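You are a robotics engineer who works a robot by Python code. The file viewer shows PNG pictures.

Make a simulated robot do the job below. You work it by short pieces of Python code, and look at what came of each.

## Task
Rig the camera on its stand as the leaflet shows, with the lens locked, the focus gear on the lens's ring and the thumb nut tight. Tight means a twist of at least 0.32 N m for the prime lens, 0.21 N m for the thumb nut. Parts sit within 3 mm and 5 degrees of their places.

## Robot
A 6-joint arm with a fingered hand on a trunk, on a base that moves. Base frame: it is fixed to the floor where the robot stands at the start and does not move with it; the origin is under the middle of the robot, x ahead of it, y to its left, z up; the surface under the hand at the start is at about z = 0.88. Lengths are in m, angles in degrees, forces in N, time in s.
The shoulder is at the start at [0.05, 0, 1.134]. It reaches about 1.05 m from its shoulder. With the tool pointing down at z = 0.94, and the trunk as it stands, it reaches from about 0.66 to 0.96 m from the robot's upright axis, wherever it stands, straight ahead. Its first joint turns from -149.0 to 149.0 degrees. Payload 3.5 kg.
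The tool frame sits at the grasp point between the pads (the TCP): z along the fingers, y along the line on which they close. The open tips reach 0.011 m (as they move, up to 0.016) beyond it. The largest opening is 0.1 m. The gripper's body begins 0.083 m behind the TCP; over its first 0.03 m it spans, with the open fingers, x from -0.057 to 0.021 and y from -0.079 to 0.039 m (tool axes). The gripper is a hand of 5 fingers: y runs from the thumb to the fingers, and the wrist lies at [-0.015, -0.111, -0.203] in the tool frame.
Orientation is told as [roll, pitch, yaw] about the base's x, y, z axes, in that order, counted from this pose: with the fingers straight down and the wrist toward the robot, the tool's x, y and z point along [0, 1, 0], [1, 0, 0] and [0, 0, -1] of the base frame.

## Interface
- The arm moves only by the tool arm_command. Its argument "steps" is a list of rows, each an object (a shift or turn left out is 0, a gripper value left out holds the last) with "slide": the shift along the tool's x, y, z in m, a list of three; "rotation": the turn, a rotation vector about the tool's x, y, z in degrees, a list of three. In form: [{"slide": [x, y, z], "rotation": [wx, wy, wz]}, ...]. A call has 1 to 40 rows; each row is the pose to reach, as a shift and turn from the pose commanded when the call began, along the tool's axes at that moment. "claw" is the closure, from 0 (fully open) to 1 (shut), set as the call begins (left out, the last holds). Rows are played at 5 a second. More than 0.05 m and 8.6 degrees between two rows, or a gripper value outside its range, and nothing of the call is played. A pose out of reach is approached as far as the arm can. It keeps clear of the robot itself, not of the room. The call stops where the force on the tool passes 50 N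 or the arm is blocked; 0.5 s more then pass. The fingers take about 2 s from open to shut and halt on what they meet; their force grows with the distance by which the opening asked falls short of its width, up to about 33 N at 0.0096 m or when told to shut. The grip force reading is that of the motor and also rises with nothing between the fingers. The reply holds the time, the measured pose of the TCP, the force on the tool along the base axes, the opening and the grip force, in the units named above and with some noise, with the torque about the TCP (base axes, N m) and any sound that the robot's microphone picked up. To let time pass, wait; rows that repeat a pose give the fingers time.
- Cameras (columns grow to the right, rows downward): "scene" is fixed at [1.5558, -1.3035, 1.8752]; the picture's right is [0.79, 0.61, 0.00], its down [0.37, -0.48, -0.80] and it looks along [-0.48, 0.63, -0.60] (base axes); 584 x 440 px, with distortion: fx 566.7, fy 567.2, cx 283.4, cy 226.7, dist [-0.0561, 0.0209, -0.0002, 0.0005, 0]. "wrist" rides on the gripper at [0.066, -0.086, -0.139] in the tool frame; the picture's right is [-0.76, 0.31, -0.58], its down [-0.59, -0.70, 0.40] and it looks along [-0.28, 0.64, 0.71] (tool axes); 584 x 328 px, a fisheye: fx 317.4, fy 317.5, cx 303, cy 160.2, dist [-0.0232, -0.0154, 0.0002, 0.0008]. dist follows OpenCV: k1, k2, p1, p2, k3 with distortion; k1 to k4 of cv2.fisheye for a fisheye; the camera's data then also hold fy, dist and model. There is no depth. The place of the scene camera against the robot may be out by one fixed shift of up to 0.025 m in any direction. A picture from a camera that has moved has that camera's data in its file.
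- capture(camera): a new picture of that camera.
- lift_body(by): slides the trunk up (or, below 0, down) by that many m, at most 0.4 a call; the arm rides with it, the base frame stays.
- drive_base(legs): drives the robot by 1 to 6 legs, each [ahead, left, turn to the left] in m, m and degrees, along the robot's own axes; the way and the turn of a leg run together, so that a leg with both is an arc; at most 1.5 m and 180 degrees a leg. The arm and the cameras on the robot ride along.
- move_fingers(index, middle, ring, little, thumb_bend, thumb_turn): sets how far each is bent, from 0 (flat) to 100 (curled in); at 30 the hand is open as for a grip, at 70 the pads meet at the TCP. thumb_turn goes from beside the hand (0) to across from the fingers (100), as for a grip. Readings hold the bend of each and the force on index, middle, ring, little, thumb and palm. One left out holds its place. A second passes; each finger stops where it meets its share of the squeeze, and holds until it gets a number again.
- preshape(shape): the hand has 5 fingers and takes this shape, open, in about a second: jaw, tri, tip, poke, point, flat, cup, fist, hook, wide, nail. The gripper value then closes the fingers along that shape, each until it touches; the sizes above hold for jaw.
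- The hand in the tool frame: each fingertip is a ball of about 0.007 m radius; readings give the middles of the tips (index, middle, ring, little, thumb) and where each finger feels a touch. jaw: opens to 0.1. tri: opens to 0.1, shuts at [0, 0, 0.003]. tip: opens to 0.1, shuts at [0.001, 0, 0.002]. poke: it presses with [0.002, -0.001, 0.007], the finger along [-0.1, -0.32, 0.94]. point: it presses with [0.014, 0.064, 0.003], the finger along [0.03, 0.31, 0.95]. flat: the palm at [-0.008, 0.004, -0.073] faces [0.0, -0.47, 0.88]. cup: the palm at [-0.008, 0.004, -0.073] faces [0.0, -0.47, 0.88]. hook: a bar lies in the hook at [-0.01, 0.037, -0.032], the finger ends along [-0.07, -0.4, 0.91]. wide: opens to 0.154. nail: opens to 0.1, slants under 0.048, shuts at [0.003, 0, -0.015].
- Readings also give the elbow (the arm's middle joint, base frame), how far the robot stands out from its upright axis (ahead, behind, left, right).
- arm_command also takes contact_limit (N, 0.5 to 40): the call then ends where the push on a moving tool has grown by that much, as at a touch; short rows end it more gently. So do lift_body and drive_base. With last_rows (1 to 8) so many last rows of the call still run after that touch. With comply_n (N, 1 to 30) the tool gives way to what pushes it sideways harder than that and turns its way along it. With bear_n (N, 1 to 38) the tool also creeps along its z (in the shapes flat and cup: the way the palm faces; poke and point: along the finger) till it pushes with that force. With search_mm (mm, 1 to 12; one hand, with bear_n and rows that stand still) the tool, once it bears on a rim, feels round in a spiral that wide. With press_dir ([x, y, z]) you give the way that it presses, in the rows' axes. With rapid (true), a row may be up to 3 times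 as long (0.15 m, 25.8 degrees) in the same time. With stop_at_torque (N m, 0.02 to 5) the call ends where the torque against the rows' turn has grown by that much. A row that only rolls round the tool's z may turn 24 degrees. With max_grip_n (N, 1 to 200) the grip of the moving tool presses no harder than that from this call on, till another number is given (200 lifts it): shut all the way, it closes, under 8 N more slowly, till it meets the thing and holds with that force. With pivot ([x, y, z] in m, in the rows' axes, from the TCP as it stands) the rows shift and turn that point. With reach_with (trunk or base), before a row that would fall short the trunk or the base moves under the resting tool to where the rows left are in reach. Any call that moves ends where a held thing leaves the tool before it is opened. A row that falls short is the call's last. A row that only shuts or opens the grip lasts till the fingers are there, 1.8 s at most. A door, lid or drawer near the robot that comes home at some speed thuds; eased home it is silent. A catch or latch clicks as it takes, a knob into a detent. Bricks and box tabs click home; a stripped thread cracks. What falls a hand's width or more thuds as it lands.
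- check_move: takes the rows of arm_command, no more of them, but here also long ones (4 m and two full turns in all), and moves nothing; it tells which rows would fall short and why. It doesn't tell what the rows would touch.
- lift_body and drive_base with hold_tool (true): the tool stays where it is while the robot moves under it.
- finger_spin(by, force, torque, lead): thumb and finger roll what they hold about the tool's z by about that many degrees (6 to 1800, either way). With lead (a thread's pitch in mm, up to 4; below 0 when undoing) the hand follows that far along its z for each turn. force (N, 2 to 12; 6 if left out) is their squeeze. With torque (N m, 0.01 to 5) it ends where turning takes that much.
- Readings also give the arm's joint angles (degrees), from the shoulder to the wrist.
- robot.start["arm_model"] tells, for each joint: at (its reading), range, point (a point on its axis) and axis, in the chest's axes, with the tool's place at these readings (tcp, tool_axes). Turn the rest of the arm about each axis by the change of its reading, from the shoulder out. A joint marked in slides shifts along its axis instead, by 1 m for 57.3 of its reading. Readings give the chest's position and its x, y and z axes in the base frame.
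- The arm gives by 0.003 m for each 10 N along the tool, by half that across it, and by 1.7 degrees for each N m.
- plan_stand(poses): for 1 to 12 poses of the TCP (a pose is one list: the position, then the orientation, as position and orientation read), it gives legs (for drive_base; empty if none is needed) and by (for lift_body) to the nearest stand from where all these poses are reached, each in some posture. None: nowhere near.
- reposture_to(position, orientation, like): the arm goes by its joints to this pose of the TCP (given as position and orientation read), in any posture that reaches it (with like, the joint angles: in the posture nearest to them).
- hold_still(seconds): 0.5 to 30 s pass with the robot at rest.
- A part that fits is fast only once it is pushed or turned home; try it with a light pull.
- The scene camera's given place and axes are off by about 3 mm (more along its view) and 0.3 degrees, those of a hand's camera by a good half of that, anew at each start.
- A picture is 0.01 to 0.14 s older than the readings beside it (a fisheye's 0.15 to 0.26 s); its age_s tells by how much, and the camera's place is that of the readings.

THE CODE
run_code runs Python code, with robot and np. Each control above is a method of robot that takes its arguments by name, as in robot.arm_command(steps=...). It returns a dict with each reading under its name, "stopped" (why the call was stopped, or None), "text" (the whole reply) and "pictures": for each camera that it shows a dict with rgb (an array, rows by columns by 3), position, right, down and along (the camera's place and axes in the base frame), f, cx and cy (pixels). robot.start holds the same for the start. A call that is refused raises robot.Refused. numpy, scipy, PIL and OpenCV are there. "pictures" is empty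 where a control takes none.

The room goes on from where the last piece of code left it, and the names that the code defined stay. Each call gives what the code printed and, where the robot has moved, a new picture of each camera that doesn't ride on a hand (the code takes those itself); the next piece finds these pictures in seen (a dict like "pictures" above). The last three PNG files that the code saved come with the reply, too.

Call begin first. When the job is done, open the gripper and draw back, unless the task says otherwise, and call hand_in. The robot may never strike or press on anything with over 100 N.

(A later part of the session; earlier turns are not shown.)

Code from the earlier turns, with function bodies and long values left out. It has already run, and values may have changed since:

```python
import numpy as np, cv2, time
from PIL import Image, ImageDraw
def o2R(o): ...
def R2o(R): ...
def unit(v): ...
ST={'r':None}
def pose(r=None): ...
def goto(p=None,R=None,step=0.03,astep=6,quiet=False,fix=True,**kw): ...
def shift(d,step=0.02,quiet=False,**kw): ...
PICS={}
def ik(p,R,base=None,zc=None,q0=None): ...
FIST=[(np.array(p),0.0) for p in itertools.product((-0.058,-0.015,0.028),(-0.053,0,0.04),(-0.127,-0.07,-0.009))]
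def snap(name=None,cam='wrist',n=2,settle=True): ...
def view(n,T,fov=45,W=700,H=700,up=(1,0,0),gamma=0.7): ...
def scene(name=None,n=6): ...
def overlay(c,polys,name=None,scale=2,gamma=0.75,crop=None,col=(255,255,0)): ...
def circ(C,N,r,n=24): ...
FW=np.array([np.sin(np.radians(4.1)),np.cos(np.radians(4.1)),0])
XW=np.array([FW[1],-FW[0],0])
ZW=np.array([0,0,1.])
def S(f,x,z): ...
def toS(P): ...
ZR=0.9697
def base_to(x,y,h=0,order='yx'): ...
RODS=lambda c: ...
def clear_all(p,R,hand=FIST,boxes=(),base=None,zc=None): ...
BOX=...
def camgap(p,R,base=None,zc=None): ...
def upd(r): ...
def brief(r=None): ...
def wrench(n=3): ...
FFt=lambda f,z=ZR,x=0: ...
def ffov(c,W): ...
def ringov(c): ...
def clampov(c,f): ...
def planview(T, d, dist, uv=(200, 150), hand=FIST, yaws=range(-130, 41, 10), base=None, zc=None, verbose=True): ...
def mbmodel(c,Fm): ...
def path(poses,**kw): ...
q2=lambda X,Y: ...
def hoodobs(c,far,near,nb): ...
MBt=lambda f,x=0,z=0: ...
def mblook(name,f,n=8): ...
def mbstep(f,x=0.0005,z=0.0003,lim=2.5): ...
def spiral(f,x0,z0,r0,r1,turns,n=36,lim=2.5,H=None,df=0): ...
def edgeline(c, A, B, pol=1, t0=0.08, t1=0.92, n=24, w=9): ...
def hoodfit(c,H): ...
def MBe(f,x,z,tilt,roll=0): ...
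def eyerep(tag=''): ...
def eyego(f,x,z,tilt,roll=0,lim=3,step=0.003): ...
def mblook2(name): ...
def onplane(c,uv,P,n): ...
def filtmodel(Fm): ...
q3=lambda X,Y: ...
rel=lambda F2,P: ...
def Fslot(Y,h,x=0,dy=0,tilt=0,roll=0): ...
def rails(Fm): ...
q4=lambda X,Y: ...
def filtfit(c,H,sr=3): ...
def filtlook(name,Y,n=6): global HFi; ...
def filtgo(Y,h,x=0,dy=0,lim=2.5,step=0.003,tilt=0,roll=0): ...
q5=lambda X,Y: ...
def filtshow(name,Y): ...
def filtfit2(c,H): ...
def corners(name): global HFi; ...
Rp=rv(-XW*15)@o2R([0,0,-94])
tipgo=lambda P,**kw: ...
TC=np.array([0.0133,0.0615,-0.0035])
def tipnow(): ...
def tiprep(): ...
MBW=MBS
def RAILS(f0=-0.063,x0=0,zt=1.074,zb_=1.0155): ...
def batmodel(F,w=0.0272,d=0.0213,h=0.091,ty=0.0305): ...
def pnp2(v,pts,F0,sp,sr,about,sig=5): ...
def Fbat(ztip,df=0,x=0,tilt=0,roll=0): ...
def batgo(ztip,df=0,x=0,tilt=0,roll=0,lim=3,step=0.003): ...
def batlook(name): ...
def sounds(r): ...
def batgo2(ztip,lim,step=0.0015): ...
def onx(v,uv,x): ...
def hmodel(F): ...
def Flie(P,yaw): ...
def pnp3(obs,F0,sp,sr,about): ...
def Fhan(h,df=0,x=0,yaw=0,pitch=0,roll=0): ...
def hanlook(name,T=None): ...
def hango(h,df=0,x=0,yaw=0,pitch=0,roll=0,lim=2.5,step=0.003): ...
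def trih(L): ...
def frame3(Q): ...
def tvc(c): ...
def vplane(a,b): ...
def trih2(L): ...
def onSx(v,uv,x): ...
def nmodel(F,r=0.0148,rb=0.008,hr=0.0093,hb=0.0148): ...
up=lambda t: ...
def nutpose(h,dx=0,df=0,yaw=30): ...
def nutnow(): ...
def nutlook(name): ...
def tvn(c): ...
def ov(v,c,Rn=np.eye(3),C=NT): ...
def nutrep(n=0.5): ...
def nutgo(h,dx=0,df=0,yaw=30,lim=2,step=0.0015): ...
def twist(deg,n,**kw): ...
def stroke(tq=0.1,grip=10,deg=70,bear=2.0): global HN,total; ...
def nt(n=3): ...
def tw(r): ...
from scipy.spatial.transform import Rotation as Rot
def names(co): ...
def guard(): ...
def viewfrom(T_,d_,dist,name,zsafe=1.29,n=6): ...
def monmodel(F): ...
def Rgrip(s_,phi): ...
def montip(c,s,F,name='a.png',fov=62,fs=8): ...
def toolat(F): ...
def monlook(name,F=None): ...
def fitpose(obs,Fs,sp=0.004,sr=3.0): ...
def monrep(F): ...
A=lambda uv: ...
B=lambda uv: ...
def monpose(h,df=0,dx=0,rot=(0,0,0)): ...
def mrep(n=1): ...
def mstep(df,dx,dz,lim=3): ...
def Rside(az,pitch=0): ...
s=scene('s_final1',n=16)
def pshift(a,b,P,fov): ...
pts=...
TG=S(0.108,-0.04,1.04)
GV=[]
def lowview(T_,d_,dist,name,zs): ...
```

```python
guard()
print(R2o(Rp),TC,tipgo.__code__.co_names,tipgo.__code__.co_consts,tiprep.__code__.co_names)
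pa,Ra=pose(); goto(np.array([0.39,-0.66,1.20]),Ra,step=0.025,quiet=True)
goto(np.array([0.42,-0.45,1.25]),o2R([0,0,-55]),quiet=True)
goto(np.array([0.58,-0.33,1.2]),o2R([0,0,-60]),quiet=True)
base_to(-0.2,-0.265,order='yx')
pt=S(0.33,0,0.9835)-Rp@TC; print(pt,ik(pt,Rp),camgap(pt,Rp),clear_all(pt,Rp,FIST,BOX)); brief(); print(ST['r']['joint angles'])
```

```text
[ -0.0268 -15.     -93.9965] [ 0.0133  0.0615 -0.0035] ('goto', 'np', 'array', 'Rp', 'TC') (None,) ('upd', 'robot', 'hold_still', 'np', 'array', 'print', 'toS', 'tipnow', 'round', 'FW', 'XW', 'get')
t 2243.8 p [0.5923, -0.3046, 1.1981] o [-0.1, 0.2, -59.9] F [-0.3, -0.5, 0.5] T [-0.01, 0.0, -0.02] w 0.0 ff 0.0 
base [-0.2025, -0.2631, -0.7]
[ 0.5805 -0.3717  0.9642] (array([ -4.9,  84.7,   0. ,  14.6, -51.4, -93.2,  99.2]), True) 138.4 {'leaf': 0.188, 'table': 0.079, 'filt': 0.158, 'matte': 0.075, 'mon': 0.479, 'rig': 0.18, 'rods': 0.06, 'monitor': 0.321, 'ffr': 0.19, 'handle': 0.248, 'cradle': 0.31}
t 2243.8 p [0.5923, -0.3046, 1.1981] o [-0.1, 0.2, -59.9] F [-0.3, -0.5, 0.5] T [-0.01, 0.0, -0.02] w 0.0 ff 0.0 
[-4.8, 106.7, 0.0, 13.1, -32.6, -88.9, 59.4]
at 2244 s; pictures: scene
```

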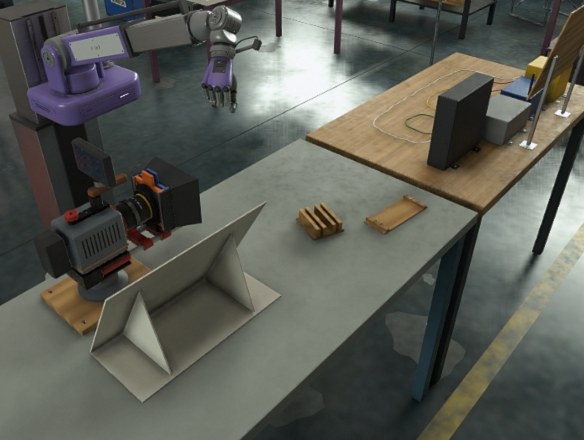

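```python
guard()
upd(robot.preshape(shape='point'))
tipgo(S(0.36,0,1.12),quiet=True); tipgo(S(0.36,0,0.9835),step=0.02,quiet=True,contact_limit=4); tipgo(S(0.315,0,0.9835),step=0.01,quiet=True,contact_limit=3); tiprep(); print(ST['r']['fingertips'][0])
c=snap('fin_rods',n=8); v=view(c,S(0.27,0,0.985),fov=40,W=1200,H=900,up=(0,0,1),gamma=0.5)
Image.fromarray(v['rgb']).save('a.png'); Image.fromarray(overlay(v,list(mbmodel(v,MBW))+list(RODS(v))+[circ(S(0.2865,x_,ZR),FW,0.0075,24) for x_ in(-0.03,0.03)],scale=1,gamma=1)).save('b.png')
```

```text
tip(f,x,z) [0.3162 0.0027 0.9852] F(f,x,z) [-0.5  -0.1   0.18] [0.0, 0.0, 0.0, 0.0, 0.1, 0.0]
[0.0146, 0.0624, -0.0046]
at 2256 s; pictures: scene, a.png, b.png
```

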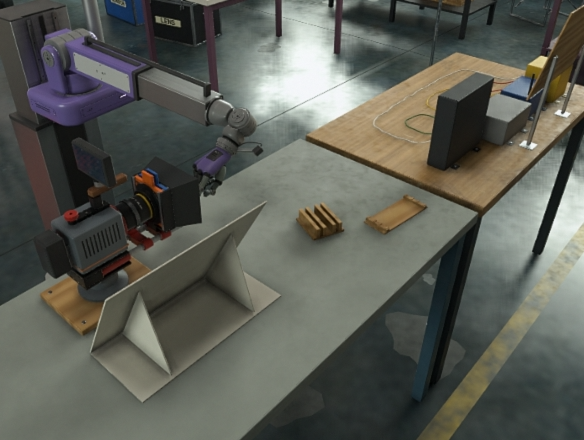

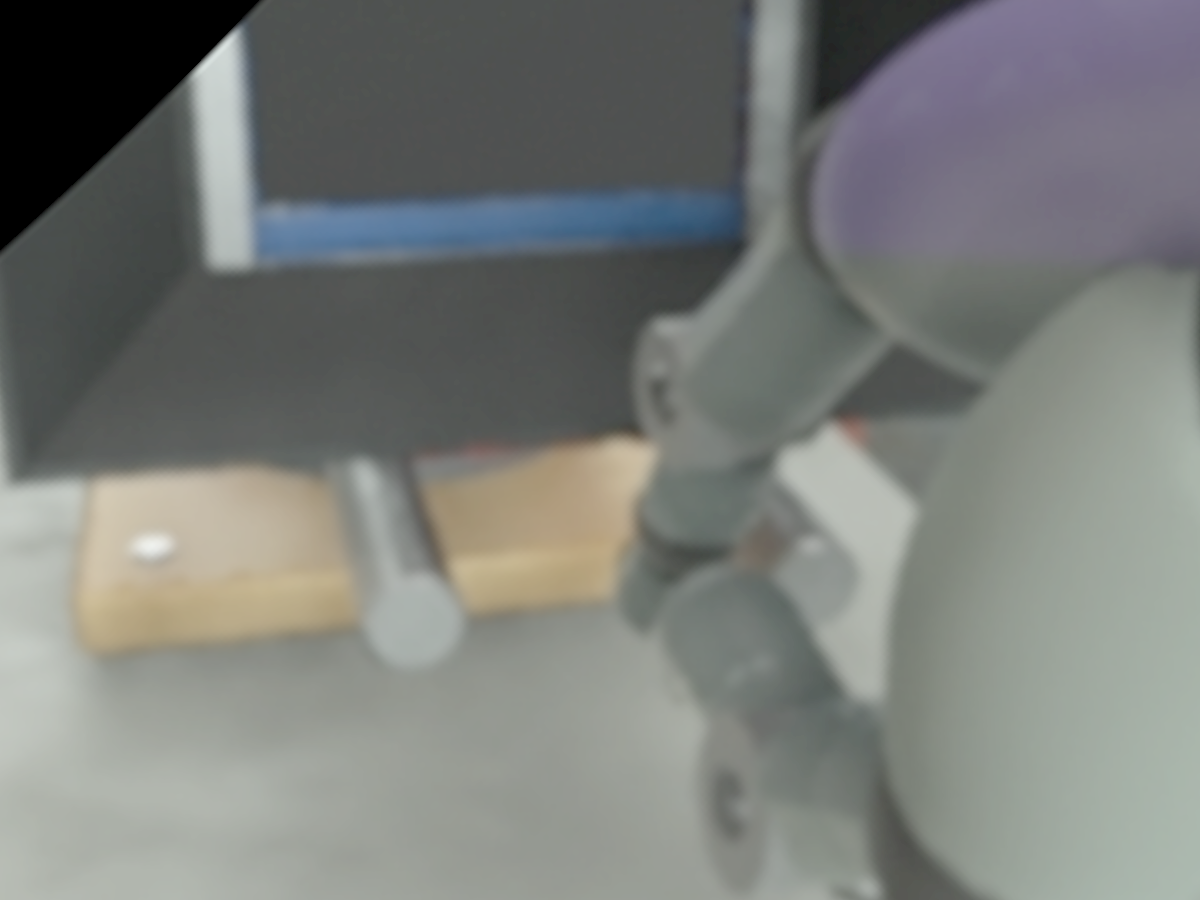

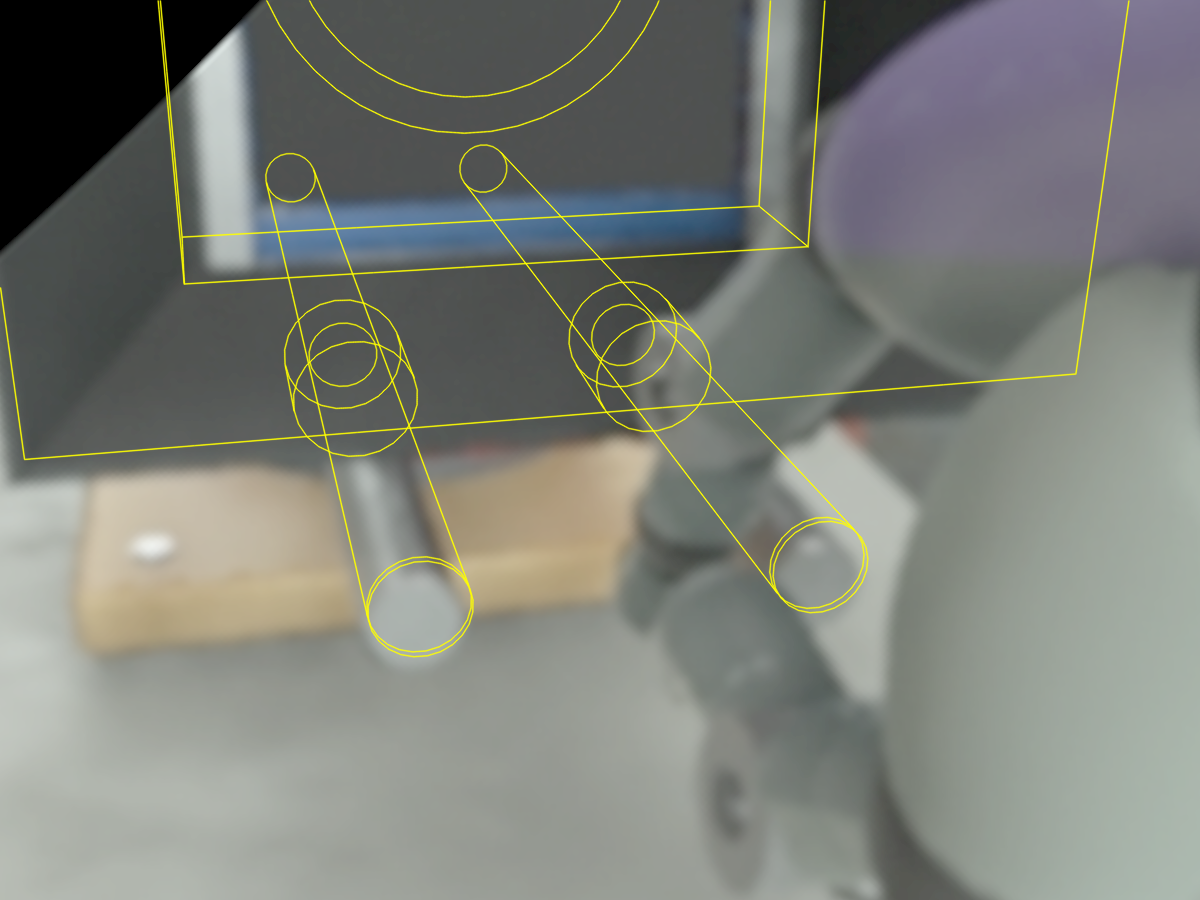

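```python
guard()
Fz,_=wrench(3)
def tpush(x_,z_,f0,f1,Fmax=5.0):
    tipgo(S(f0,x_,z_),step=0.004,quiet=True,contact_limit=3); tipgo(S(f0,x_,z_),step=0.002,quiet=True,contact_limit=3); tiprep()
    r=tipgo(S(f1,x_,z_),step=0.001,quiet=True,contact_limit=2.0); tiprep()
    for i in range(7):
        Fm=np.array(ST['r']['mean force'])-Fz
        if Fm@FW>Fmax or toS(tipnow())[0]<f1: break
        shift(-0.0008*FW,step=0.0008,quiet=True); tiprep()
    shift(0.004*FW,step=0.002,quiet=True); tipgo(S(f0+0.004,x_,z_),step=0.004,quiet=True)
for x_ in (0.03,-0.03):
    print('rod',x_); tpush(x_,0.9685,0.302,0.289)
s1=scene('s_final2',n=12); print({n_:pshift(s,s1,P_,f_) for n_,(P_,f_) in pts.items()})
```

```text
rod 0.03
tip(f,x,z) [0.3024 0.0323 0.97  ] F(f,x,z) [ 0.12  0.34 -0.37] [0.1, 0.0, 0.0, 0.0, 0.0, 0.1]
tip(f,x,z) [0.2924 0.0291 0.9678] F(f,x,z) [ 2.64 -0.37 -1.23] [3.8, 0.0, 0.0, 0.0, 0.0, 0.0]
tip(f,x,z) [0.2926 0.0295 0.9678] F(f,x,z) [ 4.66 -1.1  -1.26] [4.9, 0.0, 0.1, 0.0, 0.0, 0.0]
tip(f,x,z) [0.2931 0.0296 0.9673] F(f,x,z) [ 6.05 -1.04 -1.21] [6.5, 0.0, 0.1, 0.0, 0.0, 0.0]
rod -0.03
tip(f,x,z) [ 0.3013 -0.0296  0.9689] F(f,x,z) [-0.18  0.39 -0.38] [0.0, 0.0, 0.0, 0.1, 0.1, 0.0]
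tip(f,x,z) [ 0.2947 -0.0285  0.969 ] F(f,x,z) [ 1.98 -0.49 -0.06] [1.6, 0.1, 0.0, 0.0, 0.1, 0.0]
tip(f,x,z) [ 0.2943 -0.0293  0.9691] F(f,x,z) [ 3.23 -0.11  0.62] [3.3, 0.0, 0.0, 0.0, 0.0, 0.0]
tip(f,x,z) [ 0.294  -0.0293  0.968 ] F(f,x,z) [ 4.87 -0.22  1.39] [4.9, 0.0, 0.1, 0.0, 0.0, 0.0]
{'hood corner': (array([10.29, -3.93]), 0.77), 'mb clamp': (array([-0.26,  0.  ]), 0.996), 'ff clamp': (array([-0.16,  0.04]), 0.997), 'tabs': (array([-0.12,  0.13]), 0.977), 'body': (array([0.  , 0.01]), 0.999)}
at 2281 s; pictures: scene
```

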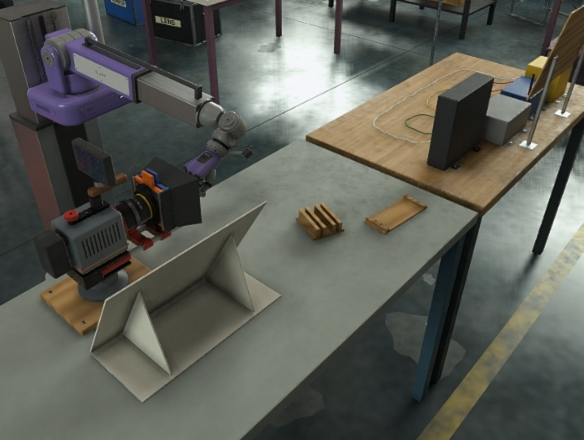

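```python
guard()
tipgo(S(0.306,0,0.982),step=0.004,quiet=True,contact_limit=3)
tpush(0.0,0.982,0.279,0.262,Fmax=7.0)
tipgo(S(0.34,0,0.985),step=0.01,quiet=True)
s2=scene('s_final3',n=12); print({n_:pshift(s,s2,P_,f_) for n_,(P_,f_) in pts.items() if n_!='hood corner'})
```

```text
tip(f,x,z) [0.2785 0.002  0.984 ] F(f,x,z) [-0.18 -0.51 -0.05] [0.0, 0.0, 0.1, 0.0, 0.0, 0.0]
tip(f,x,z) [ 0.2658 -0.0003  0.9812] F(f,x,z) [ 1.51 -0.21 -1.02] [3.0, 0.0, 0.0, 0.0, 0.0, 0.1]
tip(f,x,z) [0.2681 0.0004 0.9811] F(f,x,z) [ 3.47  0.1  -0.81] [3.8, 0.1, 0.0, 0.0, 0.1, 0.0]
tip(f,x,z) [0.2675 0.0013 0.9818] F(f,x,z) [ 4.25  0.07 -1.82] [5.1, 0.0, 0.0, 0.0, 0.0, 0.1]
tip(f,x,z) [0.2665 0.0007 0.9825] F(f,x,z) [ 6.52 -0.07 -1.95] [7.5, 0.1, 0.0, 0.0, 0.0, 0.0]
tip(f,x,z) [0.2668 0.0007 0.9808] F(f,x,z) [ 8.36 -0.53 -2.62] [9.2, 0.0, 0.1, 0.1, 0.0, 0.1]
{'mb clamp': (array([-0.52,  0.23]), 0.99), 'ff clamp': (array([-0.1 ,  0.11]), 0.994), 'tabs': (array([-0.98,  0.27]), 0.977), 'body': (array([-0.  ,  0.01]), 0.999)}
at 2298 s; pictures: scene
```

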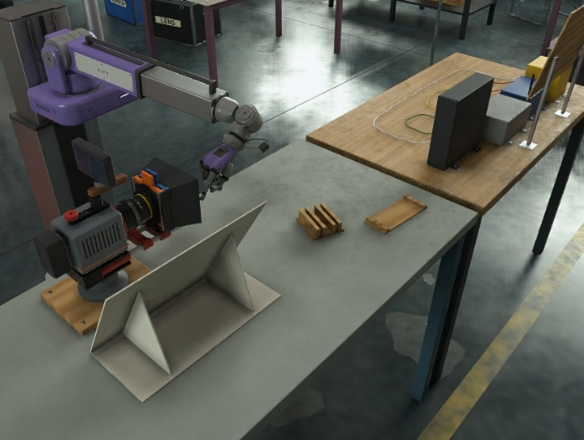

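```python
guard()
tipgo(S(0.38,0,0.99),step=0.015,quiet=True); tipgo(S(0.39,-0.02,1.15),step=0.025,quiet=True)
upd(robot.preshape(shape='fist'))
T_=S(0.08,0,1.12); pv=planview(T_,unit(-0.62*FW+0.55*XW-0.5*ZW),0.46)
if pv is not None:
    p_,R_=pv; print(p_,R2o(R_))
    pa,Ra=pose(); okk=True
    for u in np.linspace(0,1,15):
        Ri=Rot.from_rotvec(u*Rot.from_matrix(R_@Ra.T).as_rotvec()).as_matrix()@Ra
        cl=clear_all(pa+u*(p_-pa),Ri,FIST,BOX); k_=min(cl,key=cl.get)
        if cl[k_]<0.03: print('near',k_,cl[k_]); okk=False
    if okk:
        goto(p_,R_); c=snap('fin_all',n=10); Image.fromarray(view(c,T_-[0,0,0.02],fov=56,W=1300,H=1300,up=(0,0,1),gamma=0.5)['rgb']).save('a.png')
```

```text
[ 0.378 -0.526  1.293] [-20. -23. -32.] mincl ('matte', 0.175) [ 15.4 118.4   0.    0.3 -33.6 -64.2  12.2] 104.3
[ 0.3785 -0.5256  1.2929] [-20.1171 -23.172  -31.9962]
   >> 2305.8 {'out of reach, approached as far as the arm can': 'row 11 (row 11: joint 3 at its end (1 is at the shoulder); short by 0.009 m and 2.0 degrees)'}
t 2305.8 p [0.3815, -0.5188, 1.2858] o [-19.4, -23.2, -33.9] F [0.5, 0.6, -0.1] T [-0.01, -0.01, -0.03] w 0.0001 ff 0.1
at 2306 s; pictures: scene, a.png
```

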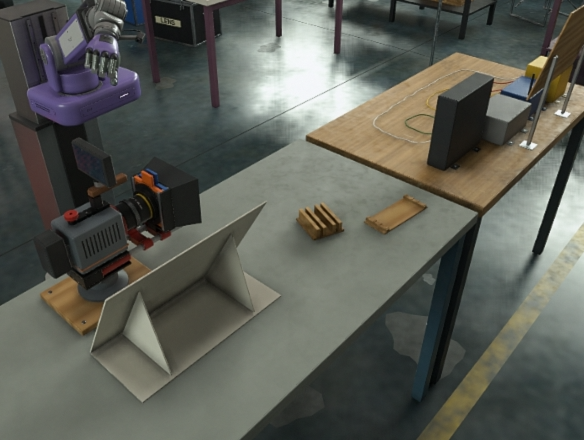

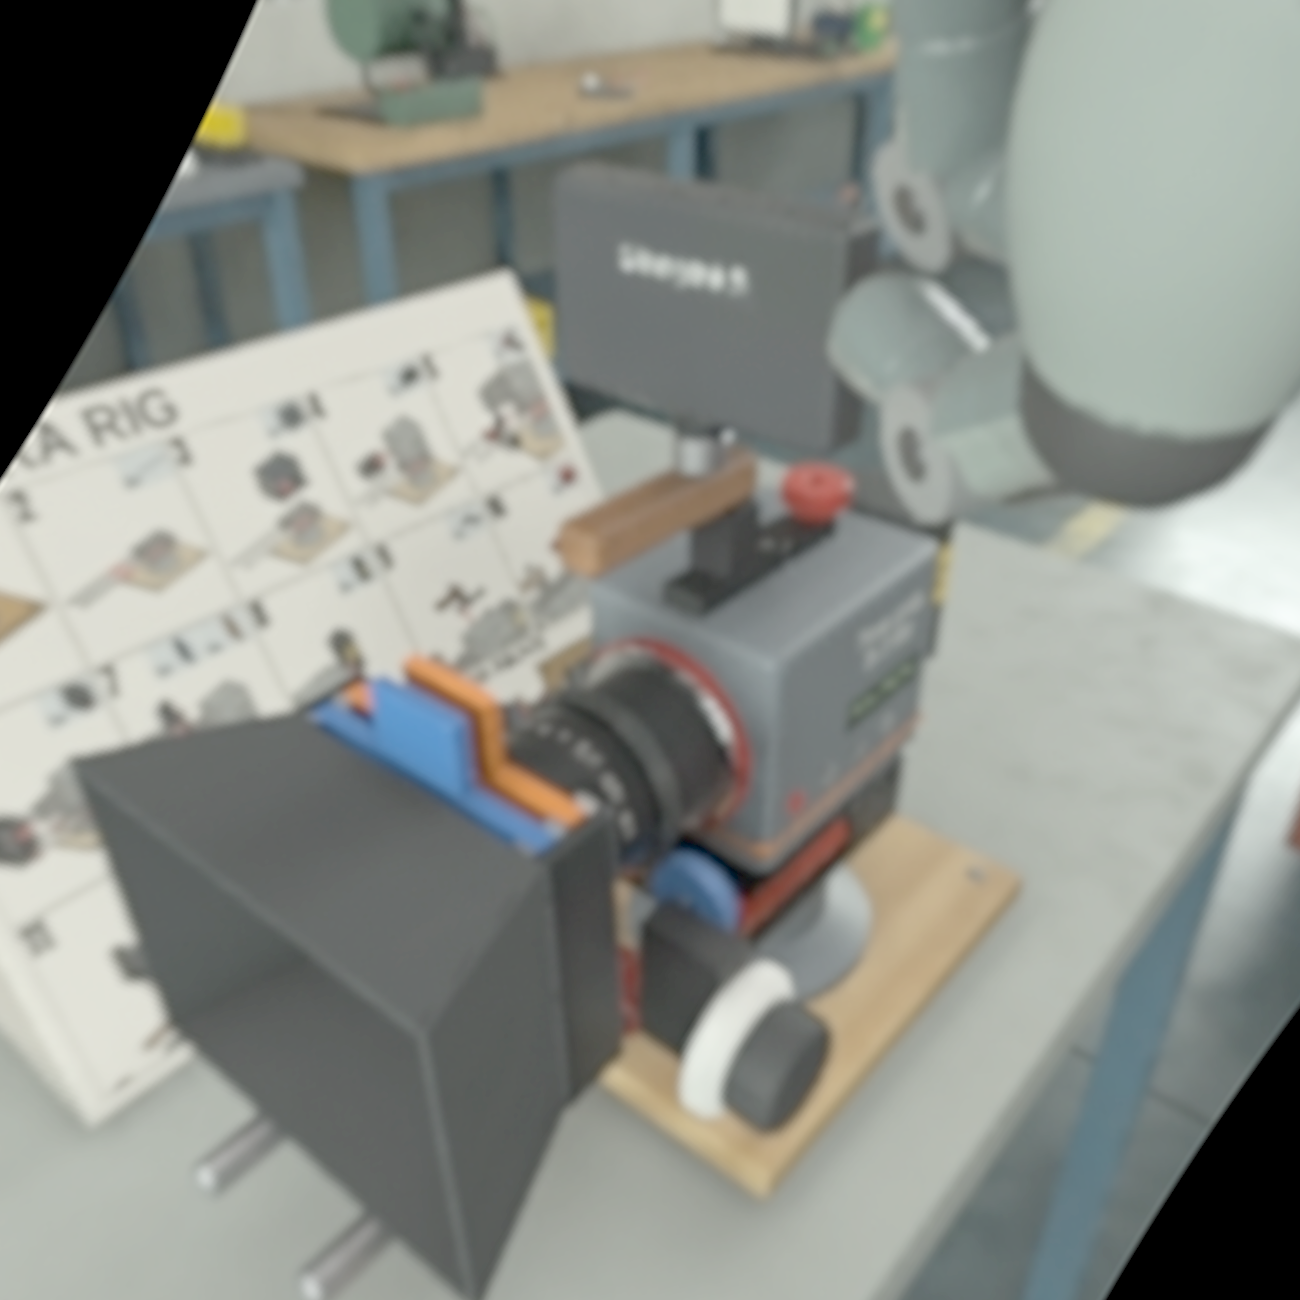

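```python
guard()
goto(np.array([0.47,-0.33,1.33]),o2R([0,0,-20]),quiet=True)
upd(robot.preshape(shape='jaw')); upd(robot.arm_command(steps=[{}]*2,claw=0.0))
base_to(-0.26,-0.15,order='yx'); upd(robot.hold_still(seconds=5)); brief()
s3=scene('s_final4',n=12); print({n_:pshift(s2,s3,P_,f_) for n_,(P_,f_) in pts.items() if n_!='hood corner'})
st=robot.start['pictures']['scene']['rgb']
Image.fromarray(np.hstack([st,s3['rgb']])).resize((1752,660),Image.LANCZOS).save('a.png')
w=view(s3,S(0.08,0,1.08),fov=21,W=1300,H=1200,up=(0,0,1),gamma=0.5); Image.fromarray(w['rgb']).save('b.png')
```

```text
t 2311.8 p [0.4153, -0.2153, 1.3308] o [-0.2, -0.2, -19.8] F [1.1, 1.3, 0.3] T [0.0, 0.01, 0.0] w 0.0991 ff 0.1 
base [-0.2608, -0.1526, -0.7]
t 2316.8 p [0.4135, -0.2154, 1.3329] o [-0.1, -0.3, -19.8] F [0.13, 0.01, -0.14] T [0.0, 0.02, -0.02] w 0.0991 ff 0.0 
{'mb clamp': (array([-0.05,  0.05]), 0.996), 'ff clamp': (array([-0.02, -0.  ]), 0.999), 'tabs': (array([-0.05, -0.04]), 0.997), 'body': (array([ 0., -0.]), 0.999)}
at 2317 s; pictures: scene, a.png, b.png
```

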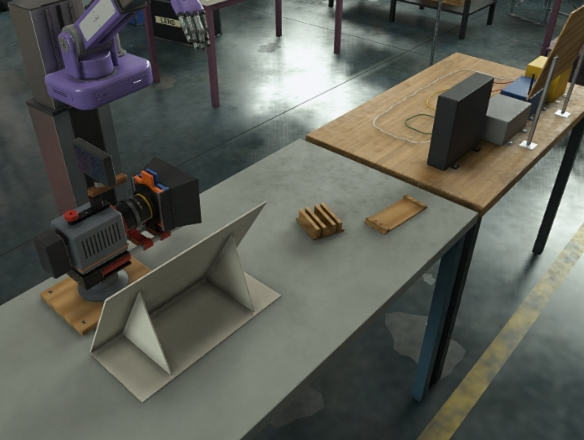

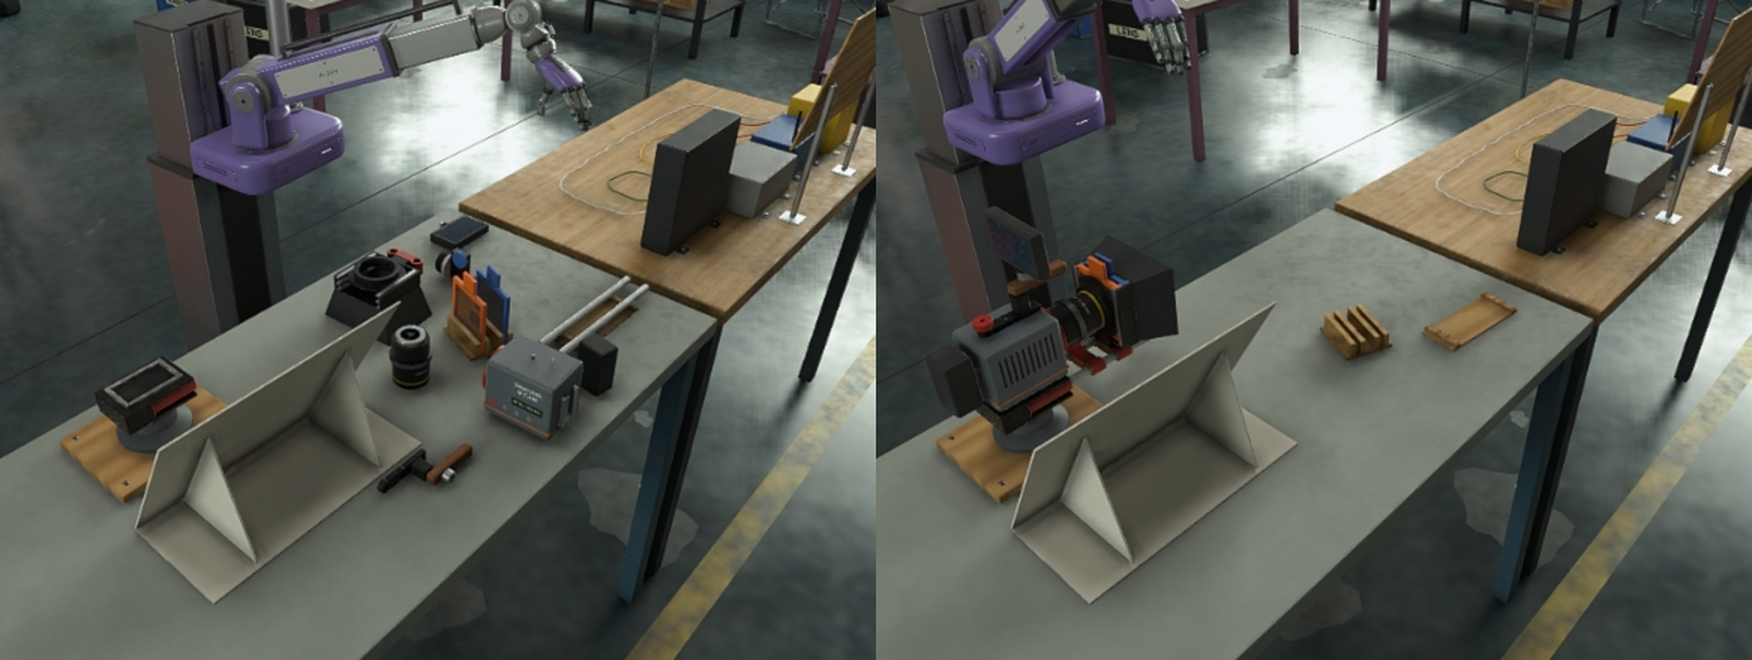

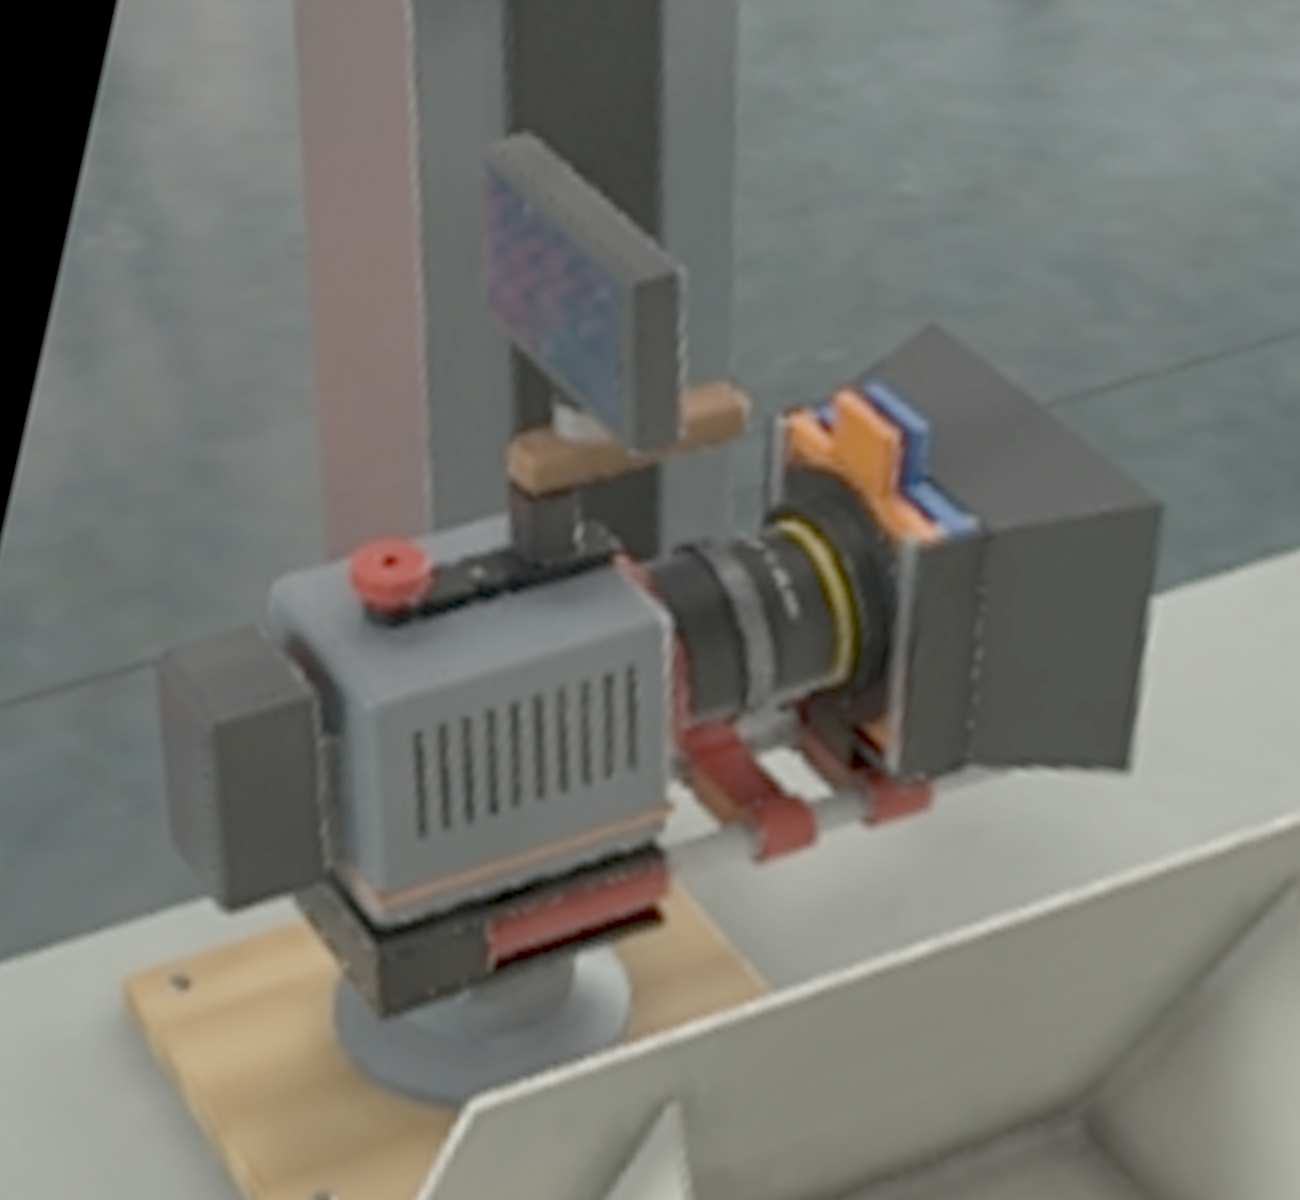

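Request:
hand_in()

```text
Handed in.
```

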